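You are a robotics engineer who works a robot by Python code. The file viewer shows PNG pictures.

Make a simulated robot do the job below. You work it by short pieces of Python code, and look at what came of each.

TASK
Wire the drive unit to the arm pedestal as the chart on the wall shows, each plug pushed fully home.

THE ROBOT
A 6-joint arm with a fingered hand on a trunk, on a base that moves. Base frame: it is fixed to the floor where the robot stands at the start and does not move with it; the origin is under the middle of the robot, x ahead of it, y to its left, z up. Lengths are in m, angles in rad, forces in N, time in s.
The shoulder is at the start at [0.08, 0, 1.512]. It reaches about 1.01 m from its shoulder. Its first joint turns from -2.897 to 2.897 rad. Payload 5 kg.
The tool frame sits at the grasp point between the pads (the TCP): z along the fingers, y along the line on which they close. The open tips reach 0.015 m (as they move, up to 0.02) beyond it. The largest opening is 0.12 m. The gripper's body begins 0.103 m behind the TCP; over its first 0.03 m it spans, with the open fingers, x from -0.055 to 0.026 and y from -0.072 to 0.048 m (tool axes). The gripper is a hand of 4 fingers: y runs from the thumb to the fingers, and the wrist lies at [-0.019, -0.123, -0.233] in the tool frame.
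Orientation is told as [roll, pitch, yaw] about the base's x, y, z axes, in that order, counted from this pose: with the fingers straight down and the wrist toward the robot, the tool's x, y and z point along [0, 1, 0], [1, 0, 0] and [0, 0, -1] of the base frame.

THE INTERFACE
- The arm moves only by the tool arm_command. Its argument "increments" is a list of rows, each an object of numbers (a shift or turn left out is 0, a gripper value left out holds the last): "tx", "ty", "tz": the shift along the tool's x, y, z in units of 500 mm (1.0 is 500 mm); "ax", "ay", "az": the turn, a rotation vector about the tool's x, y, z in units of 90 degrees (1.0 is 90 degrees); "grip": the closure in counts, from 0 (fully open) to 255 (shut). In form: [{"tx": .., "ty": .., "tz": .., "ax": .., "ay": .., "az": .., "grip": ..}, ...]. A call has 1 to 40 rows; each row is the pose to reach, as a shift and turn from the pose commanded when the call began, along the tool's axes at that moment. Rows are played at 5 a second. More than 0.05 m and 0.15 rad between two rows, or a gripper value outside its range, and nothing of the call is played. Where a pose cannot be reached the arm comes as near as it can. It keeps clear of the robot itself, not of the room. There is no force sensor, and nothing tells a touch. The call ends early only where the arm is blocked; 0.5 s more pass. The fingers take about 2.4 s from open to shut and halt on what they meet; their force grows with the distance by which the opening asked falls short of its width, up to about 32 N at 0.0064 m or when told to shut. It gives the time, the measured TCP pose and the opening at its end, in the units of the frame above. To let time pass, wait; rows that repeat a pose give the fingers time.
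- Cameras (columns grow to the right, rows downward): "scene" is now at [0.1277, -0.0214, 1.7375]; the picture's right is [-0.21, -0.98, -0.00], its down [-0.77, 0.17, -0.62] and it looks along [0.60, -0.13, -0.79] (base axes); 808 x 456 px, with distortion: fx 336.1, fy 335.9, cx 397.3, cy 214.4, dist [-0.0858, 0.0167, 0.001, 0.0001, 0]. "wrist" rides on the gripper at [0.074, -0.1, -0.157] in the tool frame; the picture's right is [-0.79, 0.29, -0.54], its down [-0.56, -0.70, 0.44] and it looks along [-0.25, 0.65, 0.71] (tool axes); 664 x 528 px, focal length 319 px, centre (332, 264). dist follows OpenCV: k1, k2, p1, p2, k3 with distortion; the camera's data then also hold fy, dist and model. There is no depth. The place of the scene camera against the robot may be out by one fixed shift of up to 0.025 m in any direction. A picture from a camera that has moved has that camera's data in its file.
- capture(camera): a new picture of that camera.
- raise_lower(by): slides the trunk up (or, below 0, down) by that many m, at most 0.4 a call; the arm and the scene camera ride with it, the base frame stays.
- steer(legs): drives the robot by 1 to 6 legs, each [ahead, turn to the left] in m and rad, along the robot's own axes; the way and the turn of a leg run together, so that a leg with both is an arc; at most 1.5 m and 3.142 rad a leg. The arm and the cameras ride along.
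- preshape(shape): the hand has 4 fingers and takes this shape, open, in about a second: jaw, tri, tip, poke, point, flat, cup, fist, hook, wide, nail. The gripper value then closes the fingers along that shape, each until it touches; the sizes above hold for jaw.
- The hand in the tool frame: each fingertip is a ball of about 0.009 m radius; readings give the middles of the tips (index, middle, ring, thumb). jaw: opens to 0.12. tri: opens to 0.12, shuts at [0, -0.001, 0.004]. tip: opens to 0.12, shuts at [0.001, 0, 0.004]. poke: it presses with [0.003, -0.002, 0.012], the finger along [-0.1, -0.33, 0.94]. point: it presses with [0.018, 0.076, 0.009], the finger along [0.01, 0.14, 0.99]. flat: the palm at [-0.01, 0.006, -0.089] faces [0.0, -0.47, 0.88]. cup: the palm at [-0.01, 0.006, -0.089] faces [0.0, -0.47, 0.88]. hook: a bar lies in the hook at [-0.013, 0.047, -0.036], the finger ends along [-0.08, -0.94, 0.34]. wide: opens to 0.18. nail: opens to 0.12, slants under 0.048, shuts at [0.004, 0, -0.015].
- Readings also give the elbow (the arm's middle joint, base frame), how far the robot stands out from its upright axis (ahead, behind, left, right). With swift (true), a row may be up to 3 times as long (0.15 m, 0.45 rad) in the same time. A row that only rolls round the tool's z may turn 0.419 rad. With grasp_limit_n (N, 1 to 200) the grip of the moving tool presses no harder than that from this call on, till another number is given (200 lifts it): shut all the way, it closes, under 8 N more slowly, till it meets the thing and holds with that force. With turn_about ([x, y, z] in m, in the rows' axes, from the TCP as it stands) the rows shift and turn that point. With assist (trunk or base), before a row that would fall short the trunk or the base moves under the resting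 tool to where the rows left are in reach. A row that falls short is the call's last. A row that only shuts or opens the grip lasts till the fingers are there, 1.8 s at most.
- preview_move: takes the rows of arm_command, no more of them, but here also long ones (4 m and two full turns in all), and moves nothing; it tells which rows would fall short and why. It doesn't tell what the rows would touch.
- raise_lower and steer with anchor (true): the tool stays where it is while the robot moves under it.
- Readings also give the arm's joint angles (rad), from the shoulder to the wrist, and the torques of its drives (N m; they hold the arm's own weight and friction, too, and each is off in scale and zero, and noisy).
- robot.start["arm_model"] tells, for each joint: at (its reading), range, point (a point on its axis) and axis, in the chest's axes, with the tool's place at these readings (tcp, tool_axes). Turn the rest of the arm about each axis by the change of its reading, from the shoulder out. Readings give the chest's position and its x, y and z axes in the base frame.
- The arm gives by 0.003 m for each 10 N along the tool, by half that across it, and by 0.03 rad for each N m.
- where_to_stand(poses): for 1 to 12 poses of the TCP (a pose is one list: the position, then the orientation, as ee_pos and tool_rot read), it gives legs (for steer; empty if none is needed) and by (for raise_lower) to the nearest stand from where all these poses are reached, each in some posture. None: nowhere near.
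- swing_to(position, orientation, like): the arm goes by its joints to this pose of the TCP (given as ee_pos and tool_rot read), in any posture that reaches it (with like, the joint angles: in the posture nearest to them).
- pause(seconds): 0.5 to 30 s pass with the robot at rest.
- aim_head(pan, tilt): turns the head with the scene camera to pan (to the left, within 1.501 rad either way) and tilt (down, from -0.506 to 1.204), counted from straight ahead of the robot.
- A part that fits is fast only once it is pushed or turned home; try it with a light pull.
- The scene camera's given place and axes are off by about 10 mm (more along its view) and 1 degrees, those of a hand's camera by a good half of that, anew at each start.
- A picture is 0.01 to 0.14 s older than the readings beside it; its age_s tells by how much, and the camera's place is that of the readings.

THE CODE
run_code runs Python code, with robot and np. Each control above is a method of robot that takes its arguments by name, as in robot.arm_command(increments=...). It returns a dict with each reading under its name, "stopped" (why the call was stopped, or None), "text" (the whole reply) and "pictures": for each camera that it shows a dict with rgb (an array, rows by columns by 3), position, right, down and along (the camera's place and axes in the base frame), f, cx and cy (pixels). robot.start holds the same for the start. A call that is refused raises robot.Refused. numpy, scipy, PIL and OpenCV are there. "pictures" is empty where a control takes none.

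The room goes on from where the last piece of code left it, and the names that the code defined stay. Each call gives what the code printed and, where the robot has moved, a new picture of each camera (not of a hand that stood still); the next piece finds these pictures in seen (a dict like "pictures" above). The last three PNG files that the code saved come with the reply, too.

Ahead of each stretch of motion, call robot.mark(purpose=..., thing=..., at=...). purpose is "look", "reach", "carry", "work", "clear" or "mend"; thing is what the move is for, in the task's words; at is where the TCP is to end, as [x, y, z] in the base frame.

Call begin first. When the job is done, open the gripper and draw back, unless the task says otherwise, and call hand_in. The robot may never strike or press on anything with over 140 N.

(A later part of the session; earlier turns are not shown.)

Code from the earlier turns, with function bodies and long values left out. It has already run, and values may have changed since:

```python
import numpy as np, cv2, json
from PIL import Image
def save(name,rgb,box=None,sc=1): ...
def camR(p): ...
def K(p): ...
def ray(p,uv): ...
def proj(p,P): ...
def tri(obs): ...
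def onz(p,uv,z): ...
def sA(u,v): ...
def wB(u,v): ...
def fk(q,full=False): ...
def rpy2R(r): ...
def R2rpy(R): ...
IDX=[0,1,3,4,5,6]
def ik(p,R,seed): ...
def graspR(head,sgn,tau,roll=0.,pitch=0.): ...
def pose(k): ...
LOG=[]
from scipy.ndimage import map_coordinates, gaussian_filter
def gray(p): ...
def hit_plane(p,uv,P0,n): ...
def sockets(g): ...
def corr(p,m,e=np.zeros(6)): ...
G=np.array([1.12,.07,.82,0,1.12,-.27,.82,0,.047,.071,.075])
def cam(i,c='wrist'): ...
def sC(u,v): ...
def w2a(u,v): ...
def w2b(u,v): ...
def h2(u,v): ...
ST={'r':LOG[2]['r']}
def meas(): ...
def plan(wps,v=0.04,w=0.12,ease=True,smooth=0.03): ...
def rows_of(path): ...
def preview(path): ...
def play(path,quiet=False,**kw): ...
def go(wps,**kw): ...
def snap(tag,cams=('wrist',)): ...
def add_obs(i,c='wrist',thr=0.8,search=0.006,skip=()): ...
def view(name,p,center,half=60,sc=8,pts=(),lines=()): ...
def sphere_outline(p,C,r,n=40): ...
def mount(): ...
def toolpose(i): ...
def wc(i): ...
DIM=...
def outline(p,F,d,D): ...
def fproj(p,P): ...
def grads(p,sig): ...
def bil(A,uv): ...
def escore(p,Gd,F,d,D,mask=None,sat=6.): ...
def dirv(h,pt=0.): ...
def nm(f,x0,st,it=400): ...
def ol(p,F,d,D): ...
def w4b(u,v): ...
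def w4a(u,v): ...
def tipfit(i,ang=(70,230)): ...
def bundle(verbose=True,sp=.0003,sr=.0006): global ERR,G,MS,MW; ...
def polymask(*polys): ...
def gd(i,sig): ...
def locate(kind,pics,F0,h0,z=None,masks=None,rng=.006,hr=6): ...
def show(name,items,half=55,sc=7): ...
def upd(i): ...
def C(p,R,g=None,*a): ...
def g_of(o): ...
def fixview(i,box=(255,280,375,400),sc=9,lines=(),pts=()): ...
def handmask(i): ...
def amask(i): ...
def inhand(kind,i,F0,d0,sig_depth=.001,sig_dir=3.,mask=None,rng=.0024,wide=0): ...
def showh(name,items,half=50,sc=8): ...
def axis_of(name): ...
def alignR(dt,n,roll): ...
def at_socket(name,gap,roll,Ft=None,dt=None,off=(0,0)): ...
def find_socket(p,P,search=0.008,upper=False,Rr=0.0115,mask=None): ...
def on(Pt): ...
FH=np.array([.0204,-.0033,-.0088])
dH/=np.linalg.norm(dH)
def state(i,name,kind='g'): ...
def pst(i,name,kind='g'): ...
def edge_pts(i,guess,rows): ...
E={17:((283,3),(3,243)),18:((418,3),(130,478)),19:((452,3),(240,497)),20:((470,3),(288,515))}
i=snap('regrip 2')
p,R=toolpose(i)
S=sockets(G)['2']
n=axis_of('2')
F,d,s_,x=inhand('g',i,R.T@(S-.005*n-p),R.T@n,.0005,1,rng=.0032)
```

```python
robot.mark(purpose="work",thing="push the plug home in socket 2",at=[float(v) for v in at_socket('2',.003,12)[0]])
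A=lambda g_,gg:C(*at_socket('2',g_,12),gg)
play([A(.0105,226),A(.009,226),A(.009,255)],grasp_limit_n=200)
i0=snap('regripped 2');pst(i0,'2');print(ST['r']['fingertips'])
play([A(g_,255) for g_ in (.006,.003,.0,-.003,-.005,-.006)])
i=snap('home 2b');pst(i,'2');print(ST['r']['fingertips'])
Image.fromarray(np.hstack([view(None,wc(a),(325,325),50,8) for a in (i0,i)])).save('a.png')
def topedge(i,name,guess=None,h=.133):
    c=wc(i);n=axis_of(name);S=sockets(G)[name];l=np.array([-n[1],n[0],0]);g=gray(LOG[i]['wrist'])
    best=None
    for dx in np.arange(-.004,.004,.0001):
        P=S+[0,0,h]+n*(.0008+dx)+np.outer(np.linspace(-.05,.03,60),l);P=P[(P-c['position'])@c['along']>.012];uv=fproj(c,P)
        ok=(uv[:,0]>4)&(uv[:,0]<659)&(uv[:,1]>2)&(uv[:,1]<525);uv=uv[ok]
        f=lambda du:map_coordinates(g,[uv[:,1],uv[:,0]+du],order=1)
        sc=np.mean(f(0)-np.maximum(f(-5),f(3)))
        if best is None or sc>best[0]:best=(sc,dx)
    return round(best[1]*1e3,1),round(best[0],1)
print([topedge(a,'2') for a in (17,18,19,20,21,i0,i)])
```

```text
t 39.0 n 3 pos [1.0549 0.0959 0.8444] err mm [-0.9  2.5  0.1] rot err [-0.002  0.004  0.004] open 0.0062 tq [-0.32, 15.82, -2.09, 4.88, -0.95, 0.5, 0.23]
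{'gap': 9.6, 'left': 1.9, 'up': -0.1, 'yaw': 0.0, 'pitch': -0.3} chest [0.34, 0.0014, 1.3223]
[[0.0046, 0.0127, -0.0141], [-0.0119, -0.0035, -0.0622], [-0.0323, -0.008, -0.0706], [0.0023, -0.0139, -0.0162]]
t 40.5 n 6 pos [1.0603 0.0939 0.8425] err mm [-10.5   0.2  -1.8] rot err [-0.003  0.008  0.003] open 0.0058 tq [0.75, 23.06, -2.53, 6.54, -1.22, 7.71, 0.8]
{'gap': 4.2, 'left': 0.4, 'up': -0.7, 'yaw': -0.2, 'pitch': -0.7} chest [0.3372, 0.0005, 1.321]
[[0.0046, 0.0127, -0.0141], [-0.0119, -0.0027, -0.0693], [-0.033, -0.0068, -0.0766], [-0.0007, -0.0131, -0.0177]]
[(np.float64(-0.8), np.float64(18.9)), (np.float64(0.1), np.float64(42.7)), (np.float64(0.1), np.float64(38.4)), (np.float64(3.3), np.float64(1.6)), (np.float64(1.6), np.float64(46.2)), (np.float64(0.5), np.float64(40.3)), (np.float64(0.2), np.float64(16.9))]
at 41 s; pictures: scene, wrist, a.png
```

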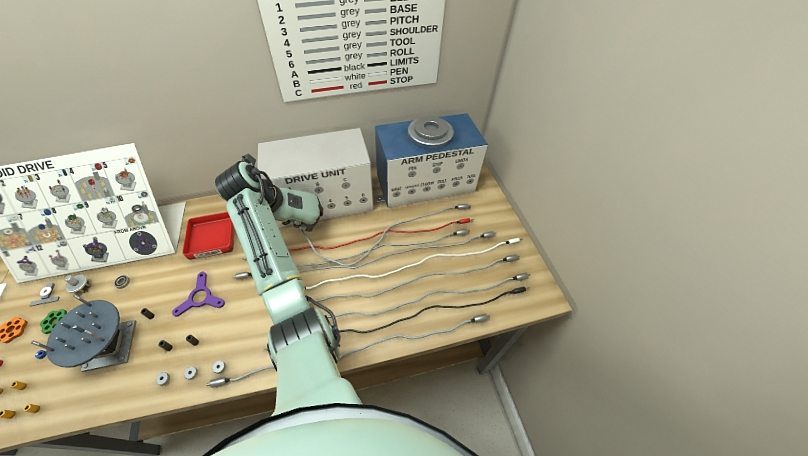

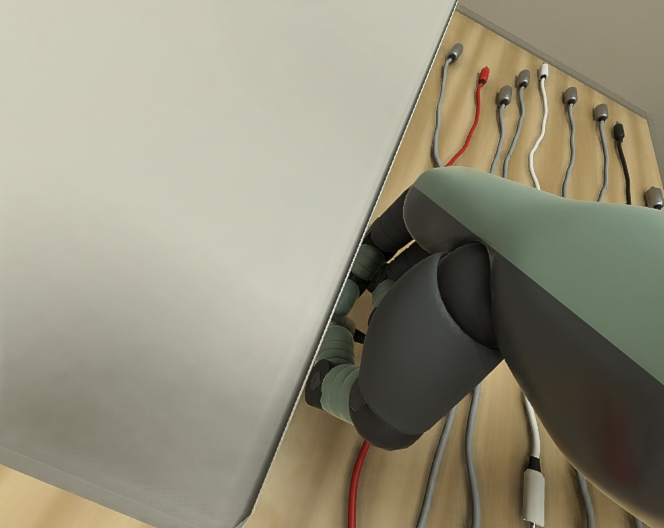

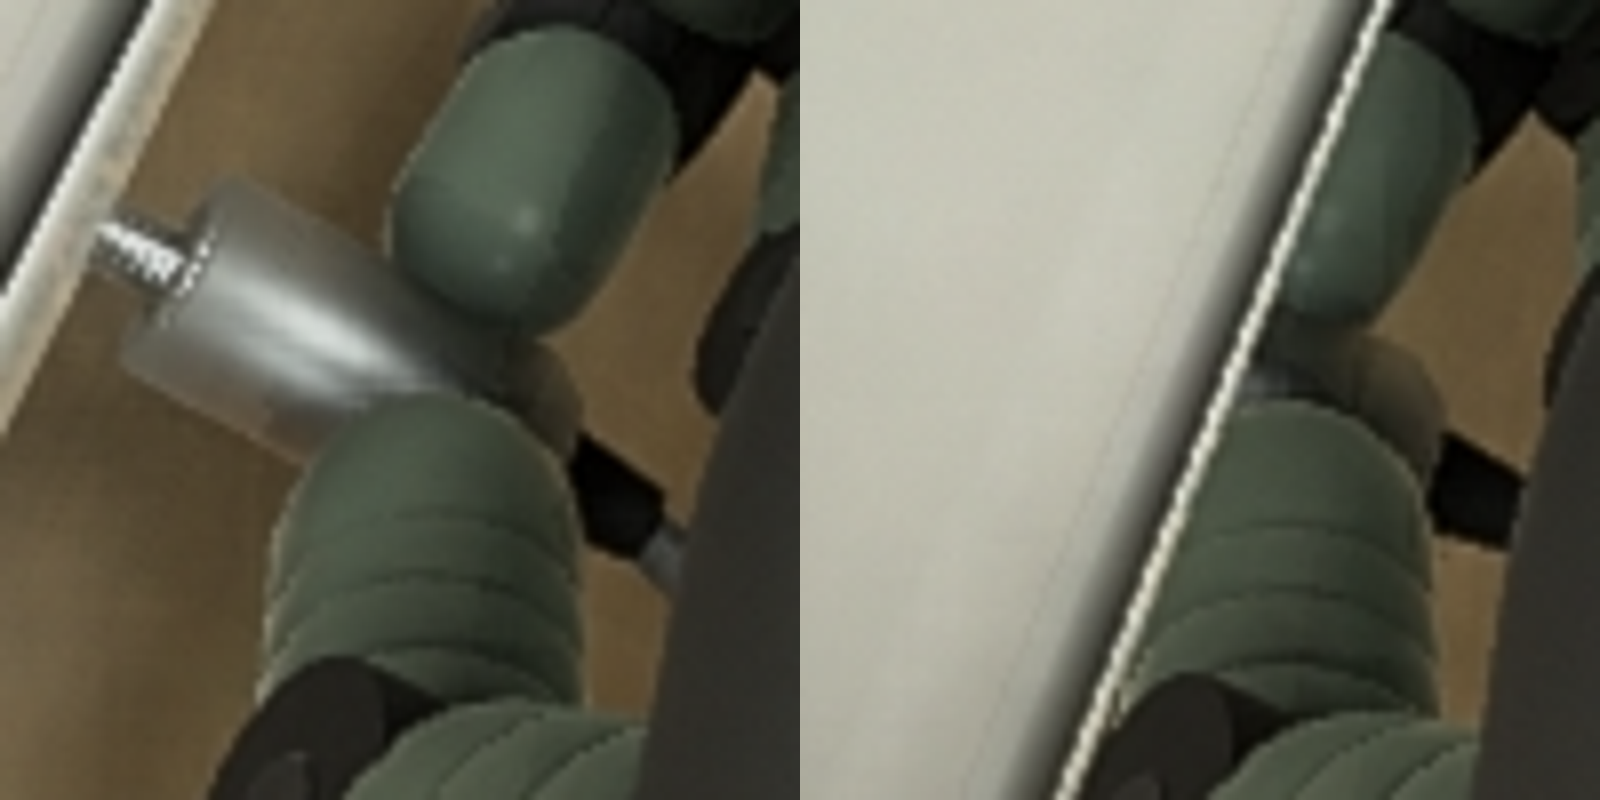

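```python
S=sockets(G)['2'];n=axis_of('2')
for ii in (21,22):
    p,R=toolpose(ii)
    for dz in (-.003,0,.003):
        F,d,s_,x=inhand('g',ii,R.T@(S-.005*n+[0,0,dz]-p),R.T@n,.01,4,rng=.0032);print(ii,F,d,round(s_,1),'world',(p+R@F-S)*1e3,R@d)
# ring outline overlay in the grazing pictures
def ring(c,P,r=.011,n_=60):
    th=np.linspace(0,2*np.pi,n_,endpoint=False);e=np.array([-np.sin(.019),np.cos(.019),0])
    return fproj(c,P+np.outer(np.cos(th),e)*r+np.outer(np.sin(th),[0,0,r]))
def enh(im):
    a=im.astype(float);return np.clip((a-a.mean())*2.2+128,0,255).astype(np.uint8)
Image.fromarray(np.hstack([enh(view(None,wc(a),(285,295),40,10,pts=ring(wc(a),S,.011,2))) for a in (18,21)])).save('a.png')
sc_=robot.capture(camera='scene')['pictures']['scene']
save('b.png',sc_['rgb'],(270,185,350,265),12)
J=[]
q=np.array(ST['r']['joint angles']);pp,RR,P,Ax=fk(q,True);tip=pp+RR@[.03,0,-.005]
for k in IDX: print(k+1,np.cross(Ax[k],tip-P[k]))
```

```text
21 [ 0.0285  0.0002 -0.0019] [0.9712 0.0574 0.2314] 29.1 world [-3.7467 -2.8029 -3.371 ] [ 0.9993 -0.0378  0.004 ]
21 [ 0.0302 -0.0021 -0.0055] [0.9785 0.0376 0.2026] 28.6 world [-3.0151 -1.2924  0.8604] [ 0.999  -0.0245  0.0371]
21 [ 0.0286 -0.0002 -0.0027] [0.9725 0.0494 0.2275] 28.8 world [-3.7845 -2.4864 -2.5415] [ 0.9995 -0.0308  0.0096]
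22 [ 0.0258 -0.0014 -0.0066] [0.9723 0.044  0.2295] 27.4 world [-3.7313  0.1322 -1.2429] [ 0.9996 -0.0272  0.0102]
22 [ 0.0259 -0.0015 -0.0068] [0.973  0.0434 0.2269] 27.4 world [-3.7261  0.2077 -0.9735] [ 0.9995 -0.0271  0.013 ]
22 [ 0.0265 -0.003  -0.0092] [0.9723 0.0407 0.2302] 27.0 world [-3.7982  1.1479  1.7447] [ 0.9997 -0.0238  0.0102]
1 [ 0.0879 -0.671   0.0001]
2 [0.4507 0.1312 0.6688]
4 [0.1452 0.0423 0.4118]
5 [-0.0344  0.2427 -0.097 ]
6 [0.2385 0.0677 0.0858]
7 [ 0.0312 -0.0461  0.0296]
at 41 s; pictures: a.png, b.png
```

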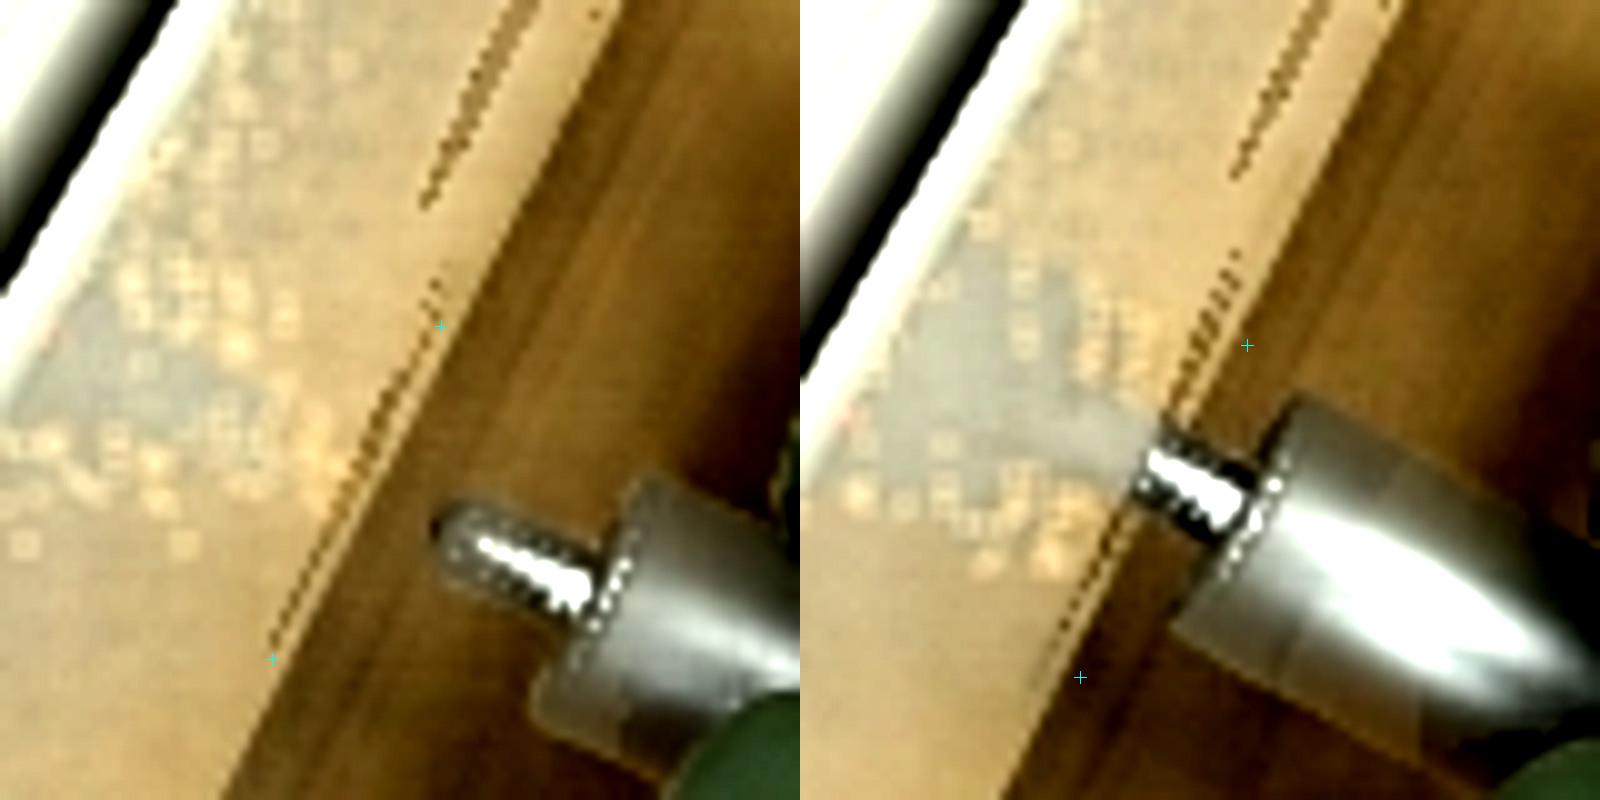

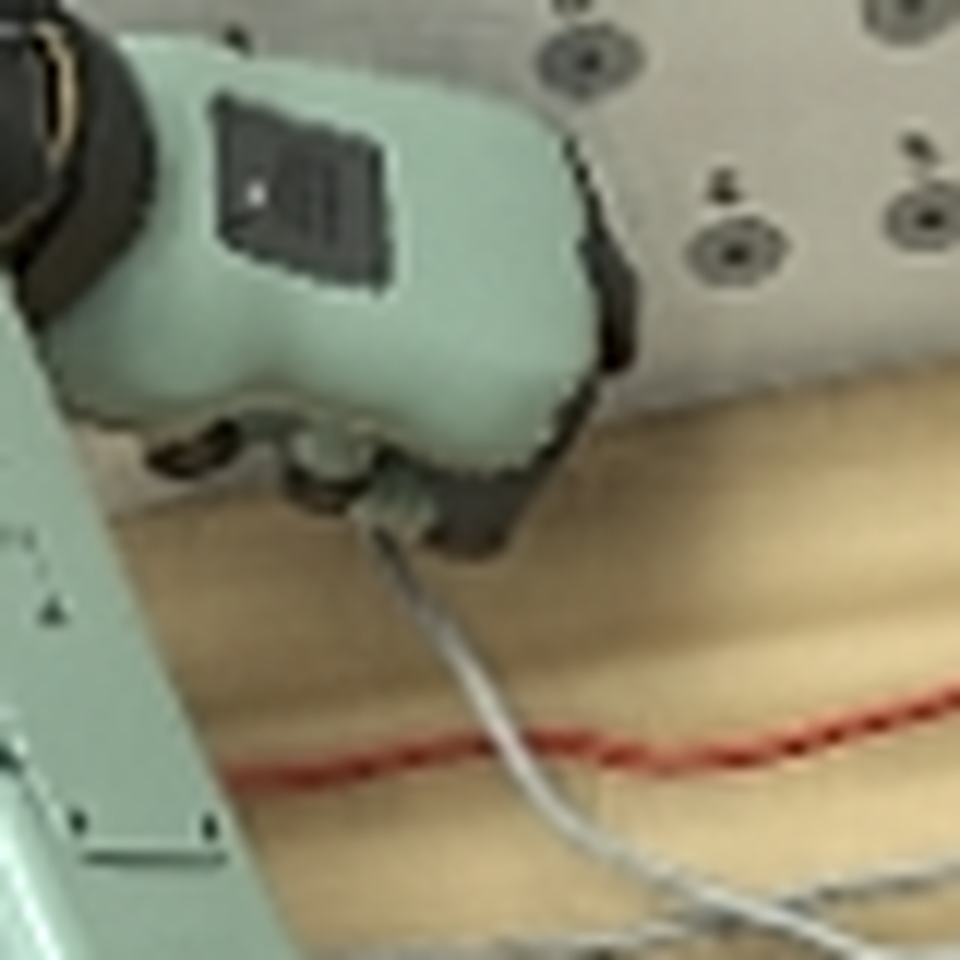

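```python
robot.mark(purpose="work",thing="light pull on the plug in socket 2",at=[float(v) for v in at_socket('2',.012,12)[0]])
play([A(g_,255) for g_ in (0,.005,.009,.0115,.0135)])
i=snap('pull 2');pst(i,'2');print(ST['r']['fingertips'],topedge(i,'2'))
Image.fromarray(np.hstack([view(None,wc(a),(315,320),50,8) for a in (22,i)])).save('a.png')
```

```text
t 42.0 n 5 pos [1.0487 0.0965 0.8419] err mm [-2.6  3.2 -2.4] rot err [-0.     0.005  0.005] open 0.0054 tq [0.22, 15.73, -1.62, 4.78, -1.15, 0.17, 0.2]
{'gap': 14.7, 'left': 2.3, 'up': 1.4, 'yaw': -0.2, 'pitch': -0.4} chest [0.3393, 0.0004, 1.3222]
[[0.0046, 0.0127, -0.0141], [-0.0119, -0.0027, -0.0693], [-0.0327, -0.0054, -0.0777], [0.0014, -0.013, -0.0166]] (np.float64(0.5), np.float64(44.5))
at 42 s; pictures: scene, wrist, a.png
```

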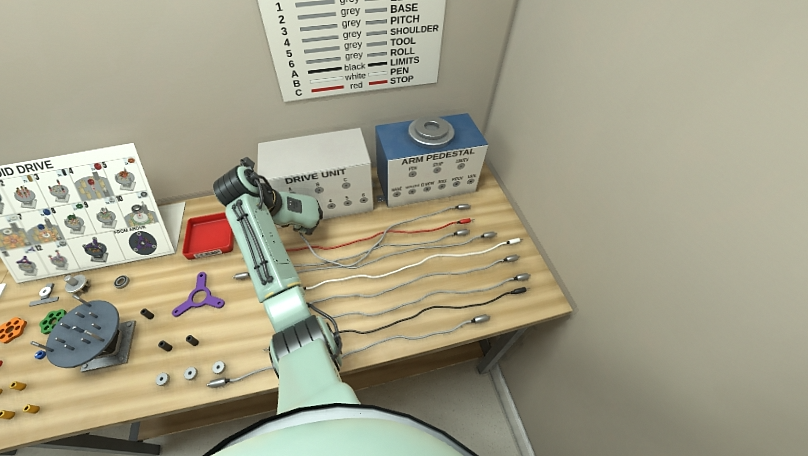

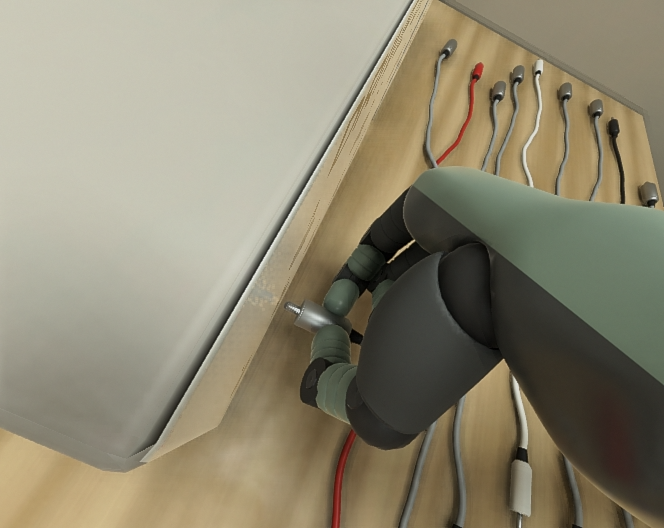

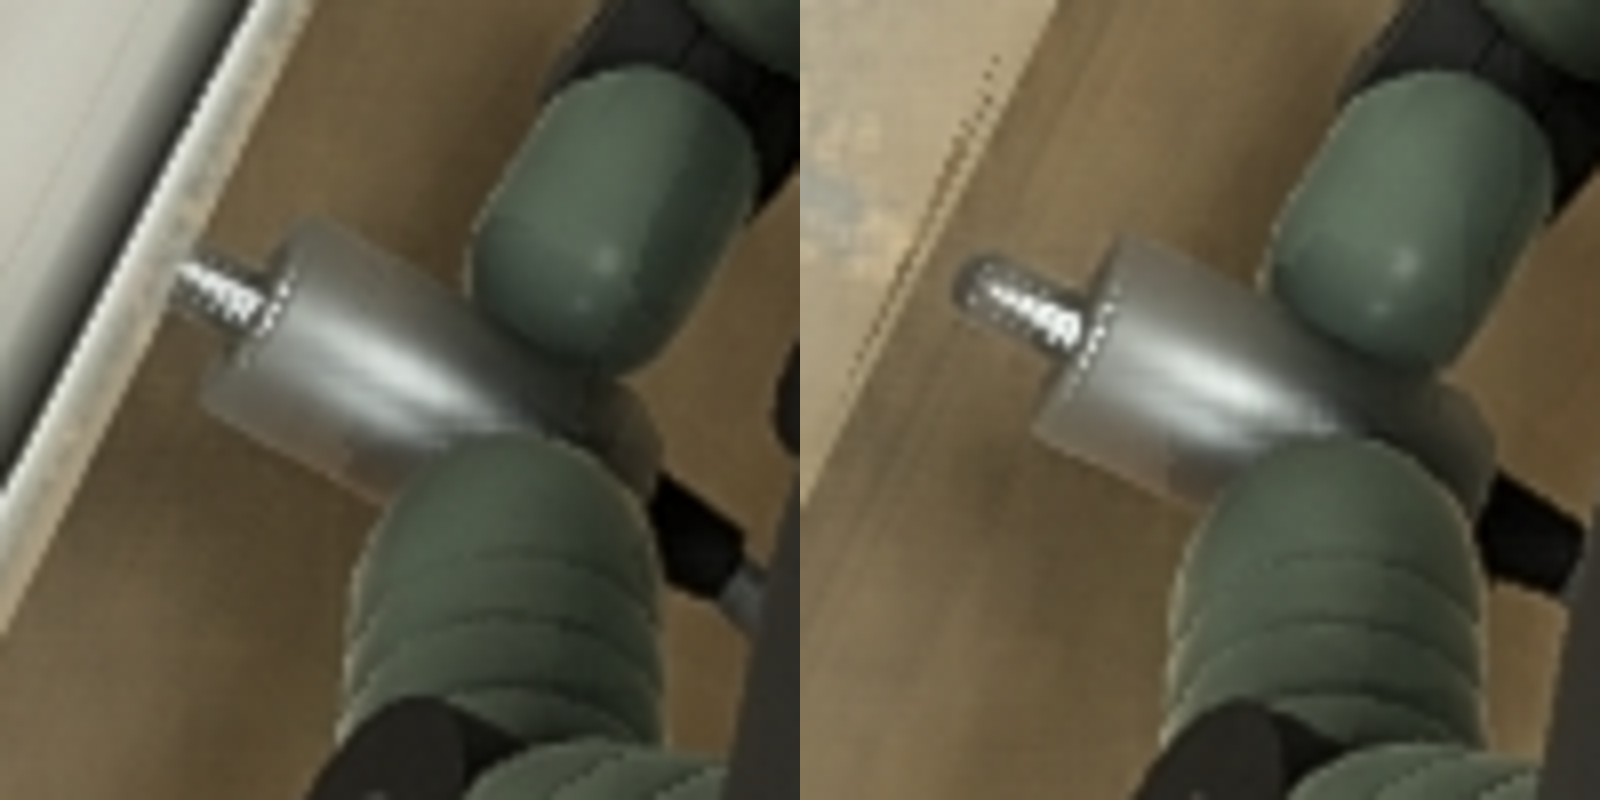

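```python
F0=np.array([.0236,-.003,-.008])
for dep in (-.003,0,.003,.006):
    c=wc(i);p,R=toolpose(i);v=R.T@(p+R@F0-c['position']);v/=np.linalg.norm(v)
    F,d,s_,x=inhand('g',i,F0+dep*v,dH,.0001,1.5,rng=.0016);print(dep,F,d,round(s_,2))
# size cue over all the clean in-hand pictures
for ii,Fq in ((15,FH),(16,FH),(17,FH),(18,FH),(22,np.array([.026,-.003,-.0075])),(i,F0)):
    o=[]
    for dep in (-.004,-.002,0,.002,.004,.006):
        F,d,s_,x=inhand('g',ii,Fq+dep*v,dH,.0001,1.5,rng=.0008);o.append(round(s_,1))
    print(ii,np.array(o))
```

```text
-0.003 [ 0.0242 -0.0043 -0.0107] [0.963  0.004  0.2695] 28.86
0 [ 0.0229 -0.0028 -0.0084] [0.9629 0.0067 0.2699] 29.41
0.003 [ 0.0228 -0.0012 -0.0057] [0.9641 0.0039 0.2655] 29.13
0.006 [ 0.0222  0.0004 -0.0032] [0.965  0.0058 0.2621] 28.87
15 [30.4 31.  33.9 33.3 31.8 31.8]
16 [33.3 34.7 35.3 34.8 33.7 33.8]
17 [28.5 29.7 30.3 30.3 29.7 30. ]
18 [25.4 26.4 26.6 26.3 25.9 26. ]
22 [26.7 27.  27.1 27.4 27.  25.9]
24 [28.6 29.1 29.4 29.1 29.  28.9]
at 42 s; pictures: none, as the robot has not moved
```

```python
FH=np.array([.0228,-.0013,-.0058]);dH=np.array([.964,.004,.2655]);dH/=np.linalg.norm(dH)
robot.mark(purpose="work",thing="push the plug home in socket 2",at=[float(v) for v in at_socket('2',0,12)[0]])
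play([A(g_,255) for g_ in (.0135,.0115,.009,.006,.003,.0,-.002)])
i=snap('push 2c');pst(i,'2');print(ST['r']['fingertips'],topedge(i,'2'))
Image.fromarray(np.hstack([view(None,wc(a),(335,325),50,8) for a in (i-1,i)])).save('a.png')
```

```text
t 43.7 n 7 pos [1.0587 0.0942 0.8444] err mm [-5.1 -0.9 -2.3] rot err [-0.006  0.006 -0.   ] open 0.0054 tq [-0.18, 20.58, -1.34, 6.22, -0.53, 4.59, 0.45]
{'gap': 3.7, 'left': -1.6, 'up': 0.3, 'yaw': -0.5, 'pitch': -0.5} chest [0.339, 0.0006, 1.3213]
[[0.0046, 0.0127, -0.0141], [-0.0119, -0.0027, -0.0693], [-0.0327, -0.0054, -0.0777], [0.0002, -0.0124, -0.0169]] (np.float64(-0.4), np.float64(55.8))
at 44 s; pictures: scene, wrist, a.png
```

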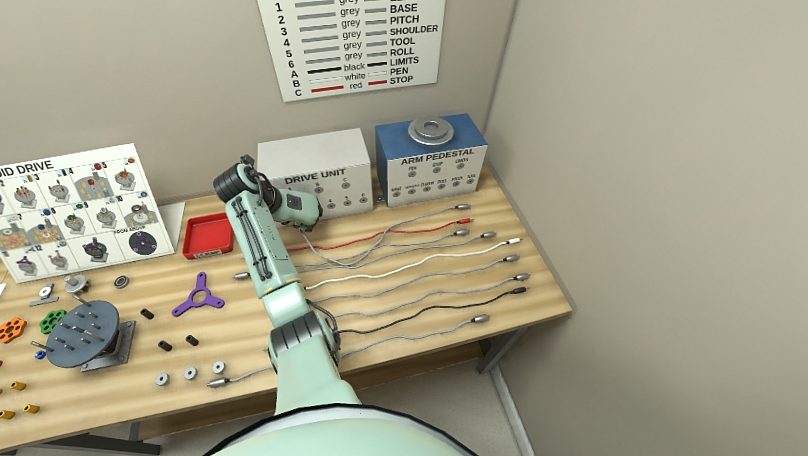

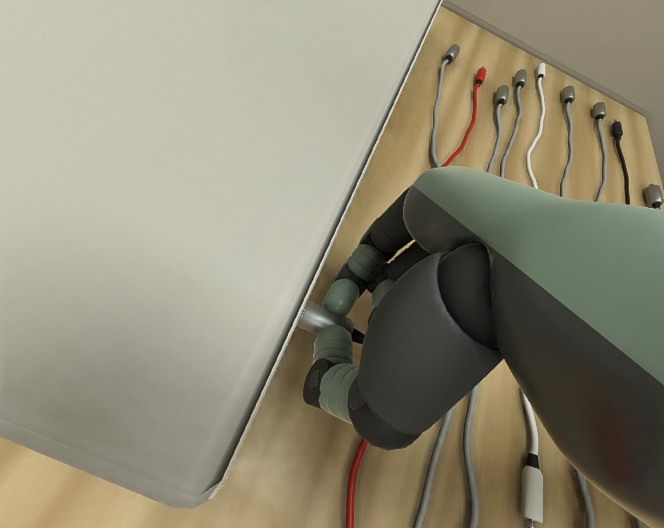

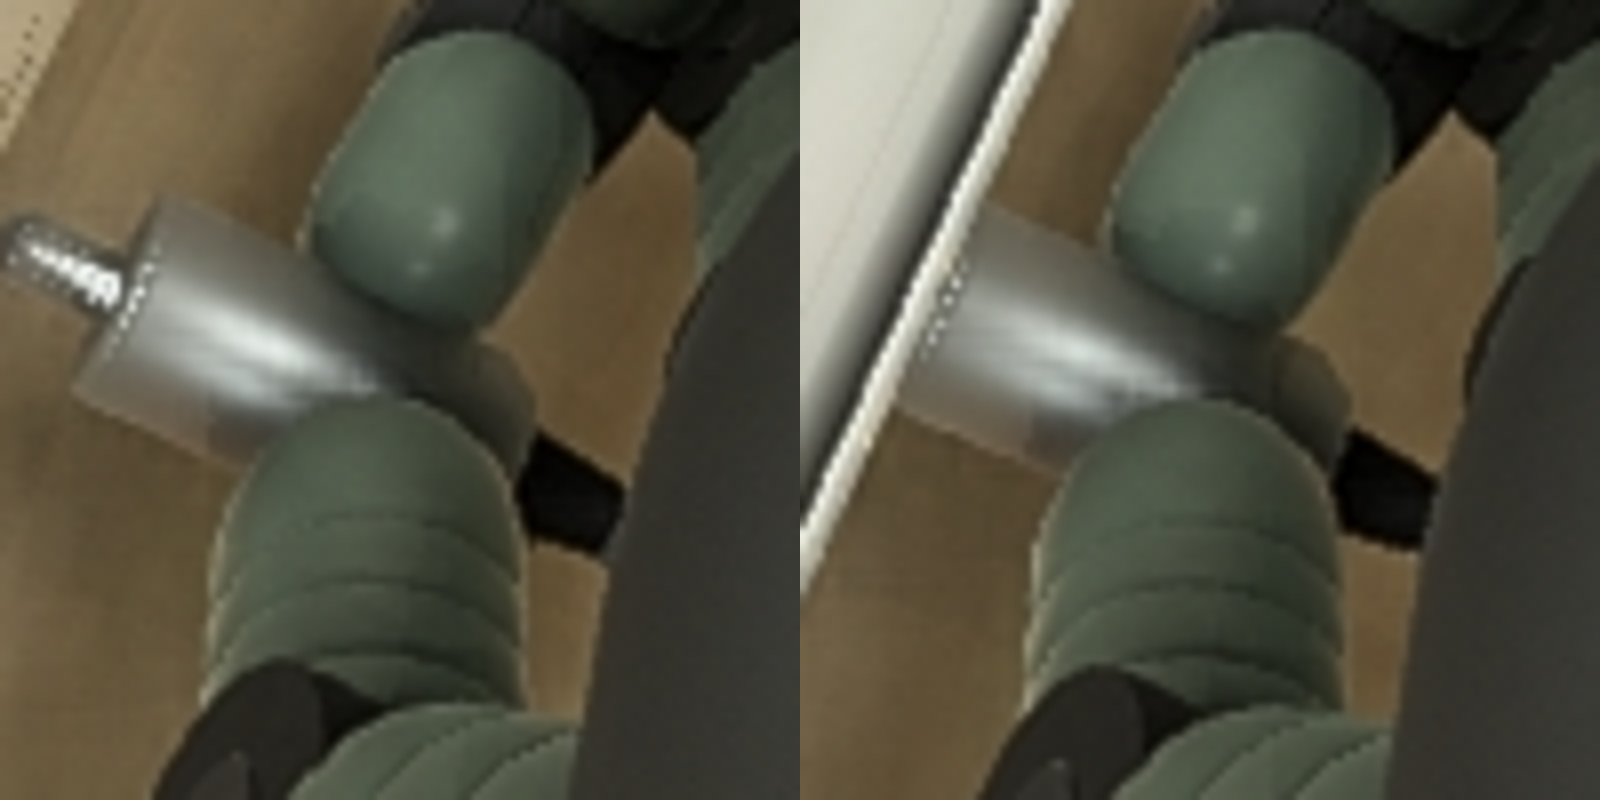

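```python
def fitdims(kind,pics,F0,h0,free=('rb','lb','lp','lk')):
    D=dict(DIM[kind]);cs=[cam(a) for a in pics];ms=[amask(a) if a>=12 else None for a in pics]
    def f(x,sig=.7):
        D.update({k:x[4+j] for j,k in enumerate(free)})
        return -sum(escore(c,gd(a,sig),x[:3],dirv(x[3]),D,m) for a,c,m in zip(pics,cs,ms))
    d0=[DIM[kind][k] for k in free];g=np.arange(-.006,.0061,.0015)
    cand=sorted([(f(np.r_[F0+[a,b,c_],h0,d0],1.2),a,b,c_) for a in g for b in g for c_ in (-.003,-.0015,0,.0015)])[:4]
    x,s_=max((nm(f,np.r_[F0+cn[1:],h0,d0],[.0007]*3+[.02]+[.0003]*len(free),1200) for cn in cand),key=lambda t:t[1]);f(x)
    print(kind,pics,'F',x[:3],'h',np.degrees(x[3]).round(1),{k:round(float(D[k]*1e3),2) for k in free},'table',round(x[2]-D['rb'],4),round(s_,1));return x,D
xw,Dw=fitdims('c',[3,17],np.array([.873,.140,.808]),np.radians(90))
x3,D3=fitdims('g',[2,17],np.array([.950,-.347,.81]),np.radians(-89))
x4,D4=fitdims('g',[1,2,17],np.array([1.038,-.380,.81]),np.radians(-89))
x5,D5=fitdims('c',[1,2,17],np.array([.985,-.370,.808]),np.radians(-89))
x6,D6=fitdims('g',[0,1,3],np.array([.917,.202,.81]),np.radians(91))
ims=[view(None,cam(a),fproj(cam(a),(x[:3]-.012*dirv(x[3]))[None])[0],45,6,lines=[ol(cam(a),x[:3],dirv(x[3]),D)]) for a,x,D in ((3,xw,Dw),(17,xw,Dw),(3,x6,D6))]
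Image.fromarray(np.hstack(ims)).save('a.png')
```

```text
c [3, 17] F [0.8739 0.1378 0.8073] h 91.9 {'rb': 5.92, 'lb': 31.45, 'lp': 13.42, 'lk': 8.43} table 0.8014 107.0
g [2, 17] F [ 0.9519 -0.3498  0.8094] h -88.5 {'rb': 7.41, 'lb': 31.28, 'lp': 8.51, 'lk': 9.05} table 0.8019 87.7
g [1, 2, 17] F [ 1.0384 -0.3835  0.8093] h -90.1 {'rb': 8.01, 'lb': 31.2, 'lp': 8.62, 'lk': 8.3} table 0.8013 129.7
c [1, 2, 17] F [ 0.988  -0.372   0.8062] h -90.7 {'rb': 5.55, 'lb': 30.66, 'lp': 14.19, 'lk': 8.5} table 0.8007 173.1
g [0, 1, 3] F [0.9184 0.1998 0.808 ] h 90.4 {'rb': 7.78, 'lb': 30.8, 'lp': 9.51, 'lk': 9.19} table 0.8002 121.6
at 44 s; pictures: a.png
```

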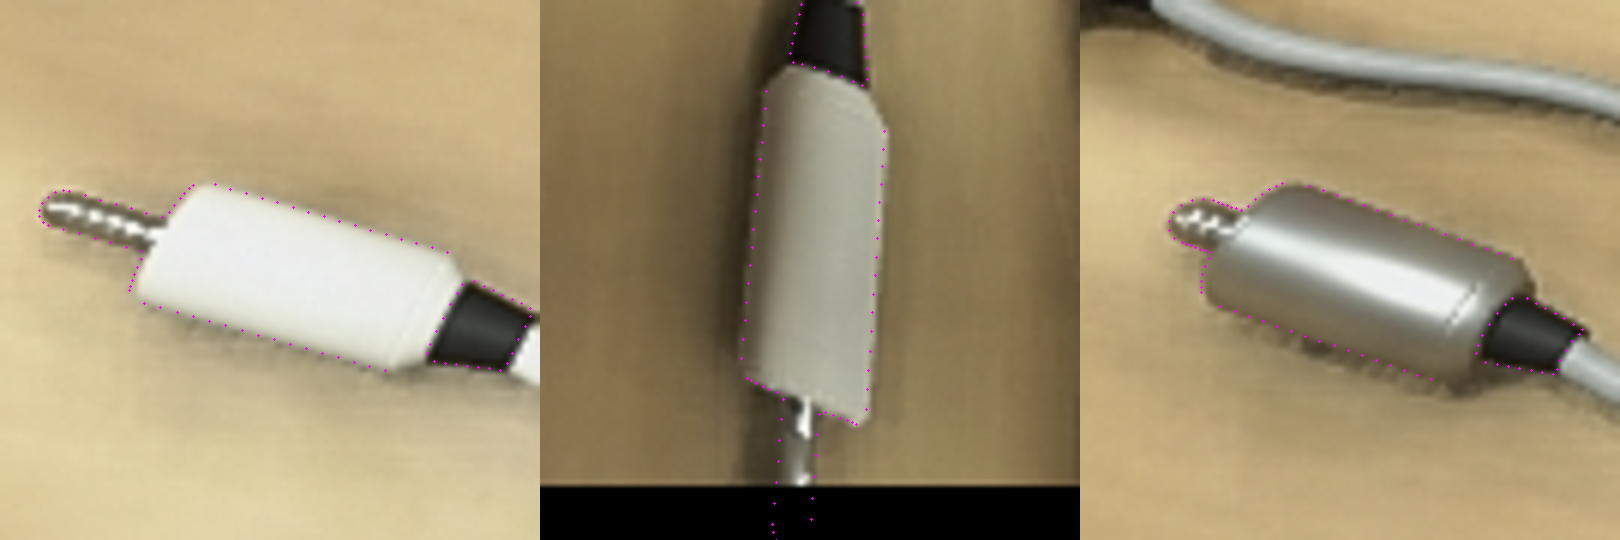

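```python
ZT=0.801
DIM['g'].update(lb=.031,lk=.009,lp=.0095);DIM['c'].update(lb=.0313,lk=.0086,lp=.014,rb=.0057)
rows=[]
for k in range(1,13):
    th=2*np.pi*k/6;rad=.0025*min(1,k/2,(12-k)/2)
    rows.append(C(*at_socket('2',-.002-.002*k/12,12,off=(-.0005+rad*np.cos(th),.001+rad*np.sin(th))),255))
play(rows)
i=snap('wiggle 2');pst(i,'2');print(ST['r']['fingertips'],topedge(i,'2'))
Image.fromarray(np.hstack([view(None,wc(a),(335,325),50,8) for a in (i-1,i)])).save('a.png')
```

```text
t 46.3 n 12 pos [1.0609 0.0943 0.8445] err mm [-4.9 -0.3 -3.2] rot err [-0.004  0.003 -0.001] open 0.0045 tq [-0.36, 19.88, -2.04, 5.73, -0.65, 4.03, 0.45]
{'gap': 1.6, 'left': -1.6, 'up': 0.6, 'yaw': -0.4, 'pitch': -0.5} chest [0.339, 0.0006, 1.3213]
[[0.0046, 0.0127, -0.0141], [-0.0119, -0.0027, -0.0693], [-0.0327, -0.0054, -0.0777], [-0.0012, -0.0131, -0.0173]] (np.float64(-0.2), np.float64(41.8))
at 46 s; pictures: scene, wrist, a.png
```

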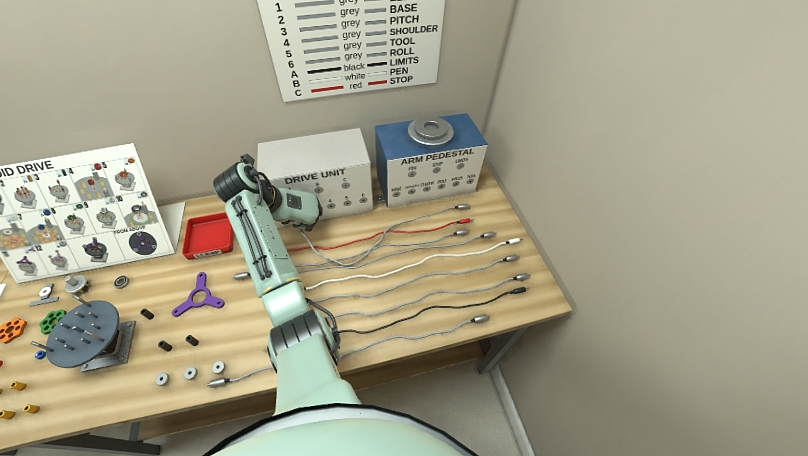

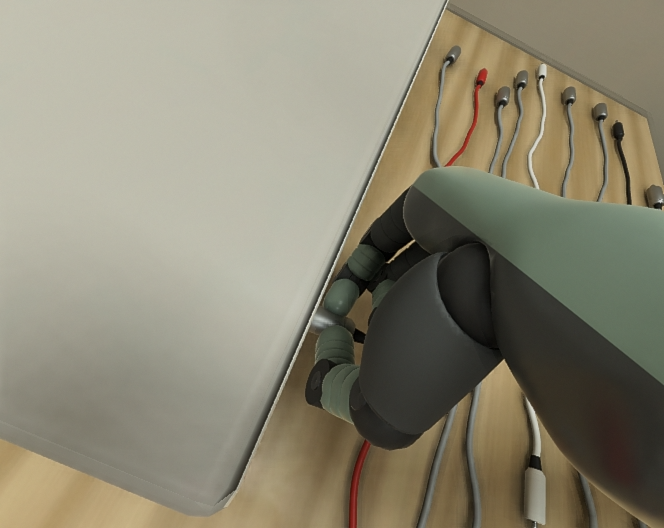

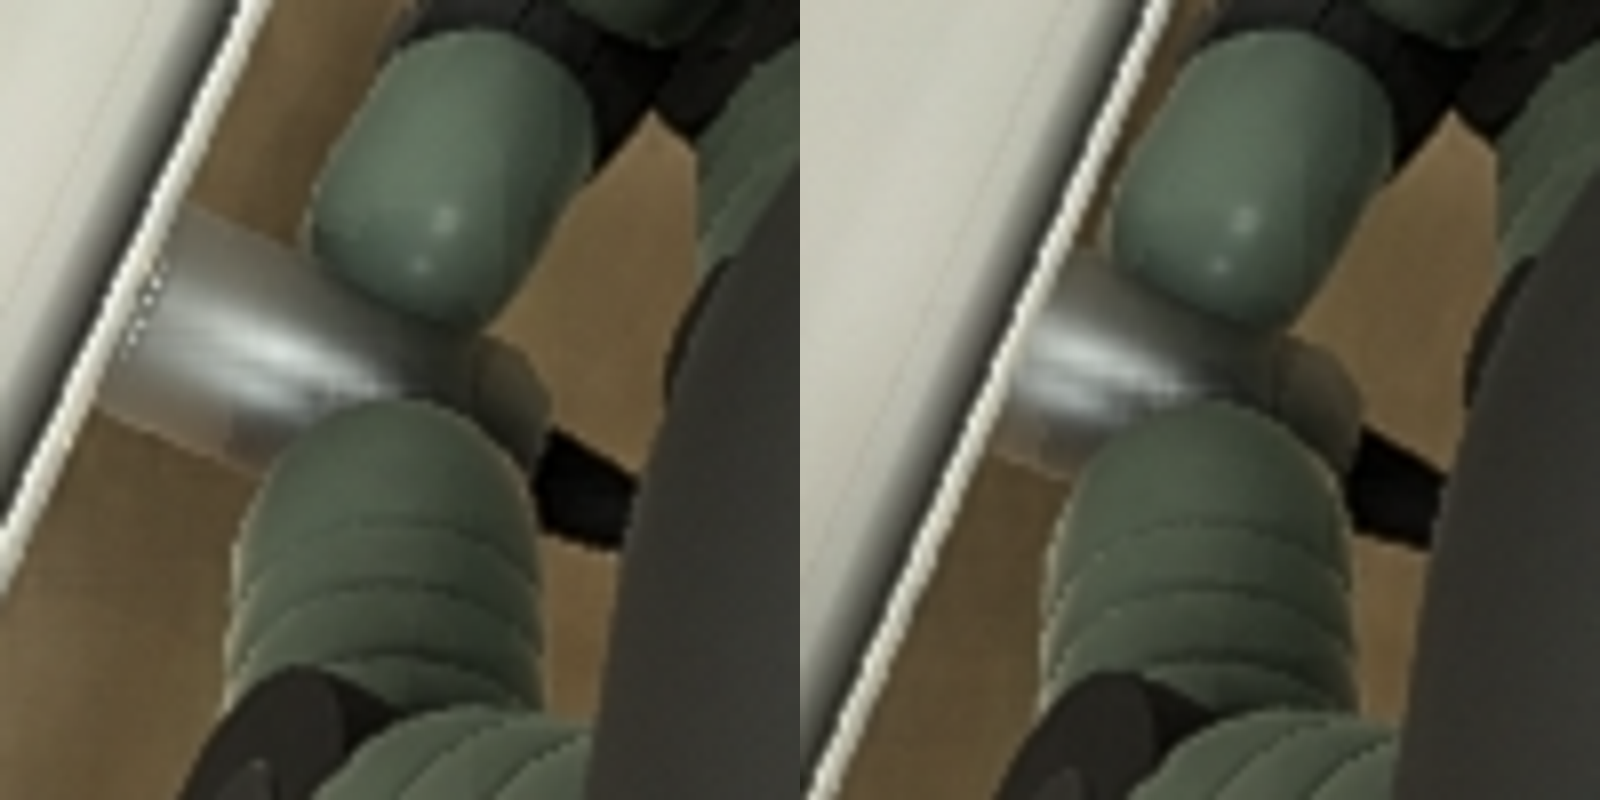

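```python
rows=[]
for k in range(1,9):
    th=2*np.pi*k/4;rad=.0012*min(1,(8-k)/2)
    rows.append(C(*at_socket('2',-.004-.005*min(1,k/6),12,off=(-.0012+rad*np.cos(th),.0018+rad*np.sin(th))),255))
play(rows)
i=snap('wiggle 2b');pst(i,'2');print(ST['r']['fingertips'],topedge(i,'2'))
Image.fromarray(np.hstack([view(None,wc(a),(345,325),50,8) for a in (i-1,i)])).save('a.png')
```

```text
t 47.9 n 8 pos [1.0649 0.0942 0.8463] err mm [-5.9  0.2 -2.2] rot err [-0.006  0.006  0.004] open 0.0044 tq [0.64, 21.08, -1.55, 6.28, -1.62, 4.61, 0.59]
{'gap': -3.0, 'left': -0.8, 'up': 1.8, 'yaw': -0.2, 'pitch': -0.6} chest [0.3391, 0.0011, 1.3213]
[[0.0046, 0.0127, -0.0141], [-0.0119, -0.0027, -0.0693], [-0.0327, -0.0054, -0.0777], [-0.0012, -0.0131, -0.0173]] (np.float64(0.4), np.float64(6.9))
at 48 s; pictures: scene, wrist, a.png
```

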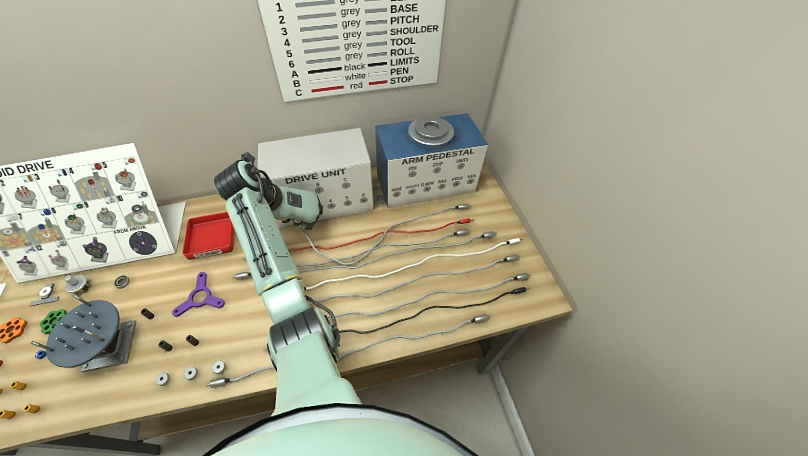

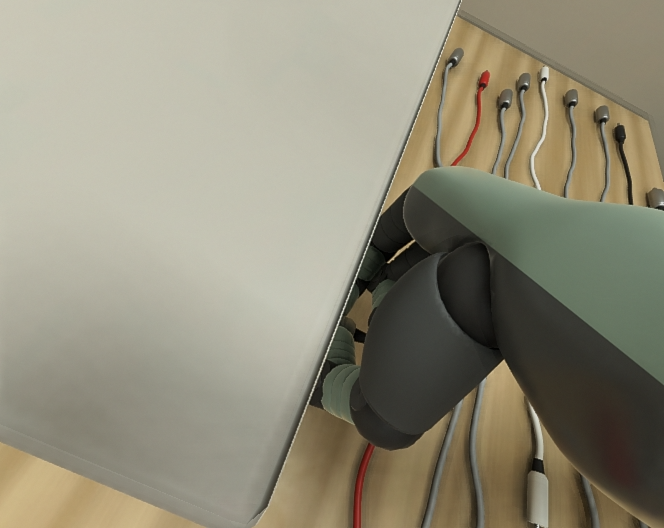

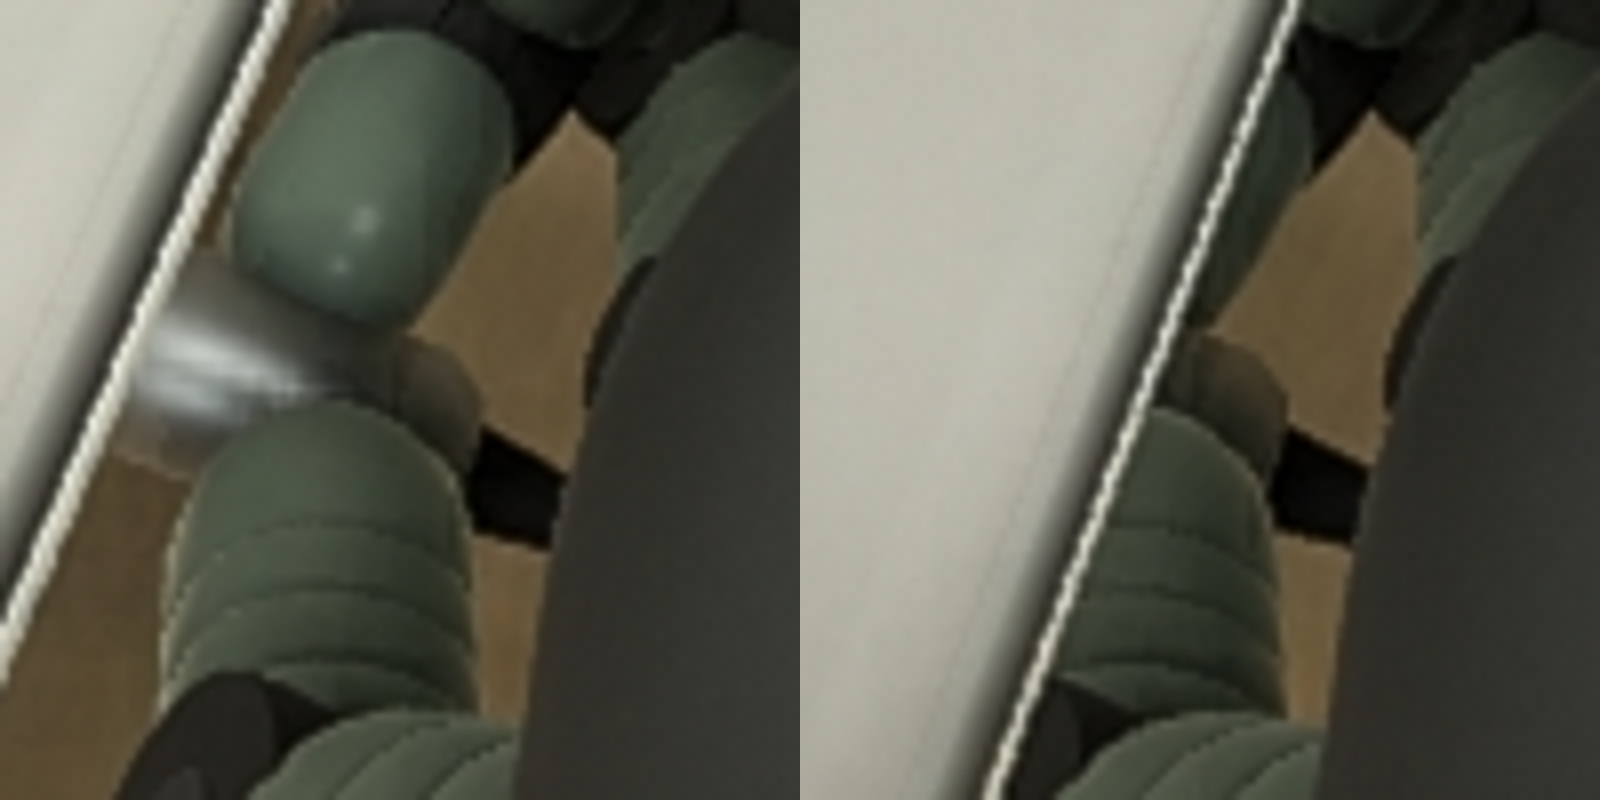

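```python
robot.mark(purpose="work",thing="light pull on the plug in socket 2",at=[float(v) for v in at_socket('2',.001,12)[0]])
play([C(*at_socket('2',g_,12,off=(-.0012,.001)),255) for g_ in (-.005,-.002,.0,.002)])
i=snap('pull 2b');pst(i,'2');print(ST['r']['fingertips'],topedge(i,'2'))
Image.fromarray(np.hstack([view(None,wc(a),(335,325),50,8) for a in (24,i)])).save('a.png')
```

```text
t 49.0 n 4 pos [1.0621 0.0952 0.8464] err mm [ 2.3  1.4 -1.3] rot err [-0.002  0.     0.003] open 0.0046 tq [-0.92, 13.87, -1.92, 4.96, -0.78, -2.56, 0.01]
{'gap': -1.3, 'left': -1.5, 'up': 1.1, 'yaw': -0.2, 'pitch': -0.2} chest [0.3402, 0.0009, 1.3223]
[[0.0046, 0.0127, -0.0141], [-0.0119, -0.0027, -0.0693], [-0.0327, -0.0054, -0.0777], [-0.0001, -0.013, -0.0176]] (np.float64(0.1), np.float64(28.3))
at 49 s; pictures: scene, wrist, a.png
```

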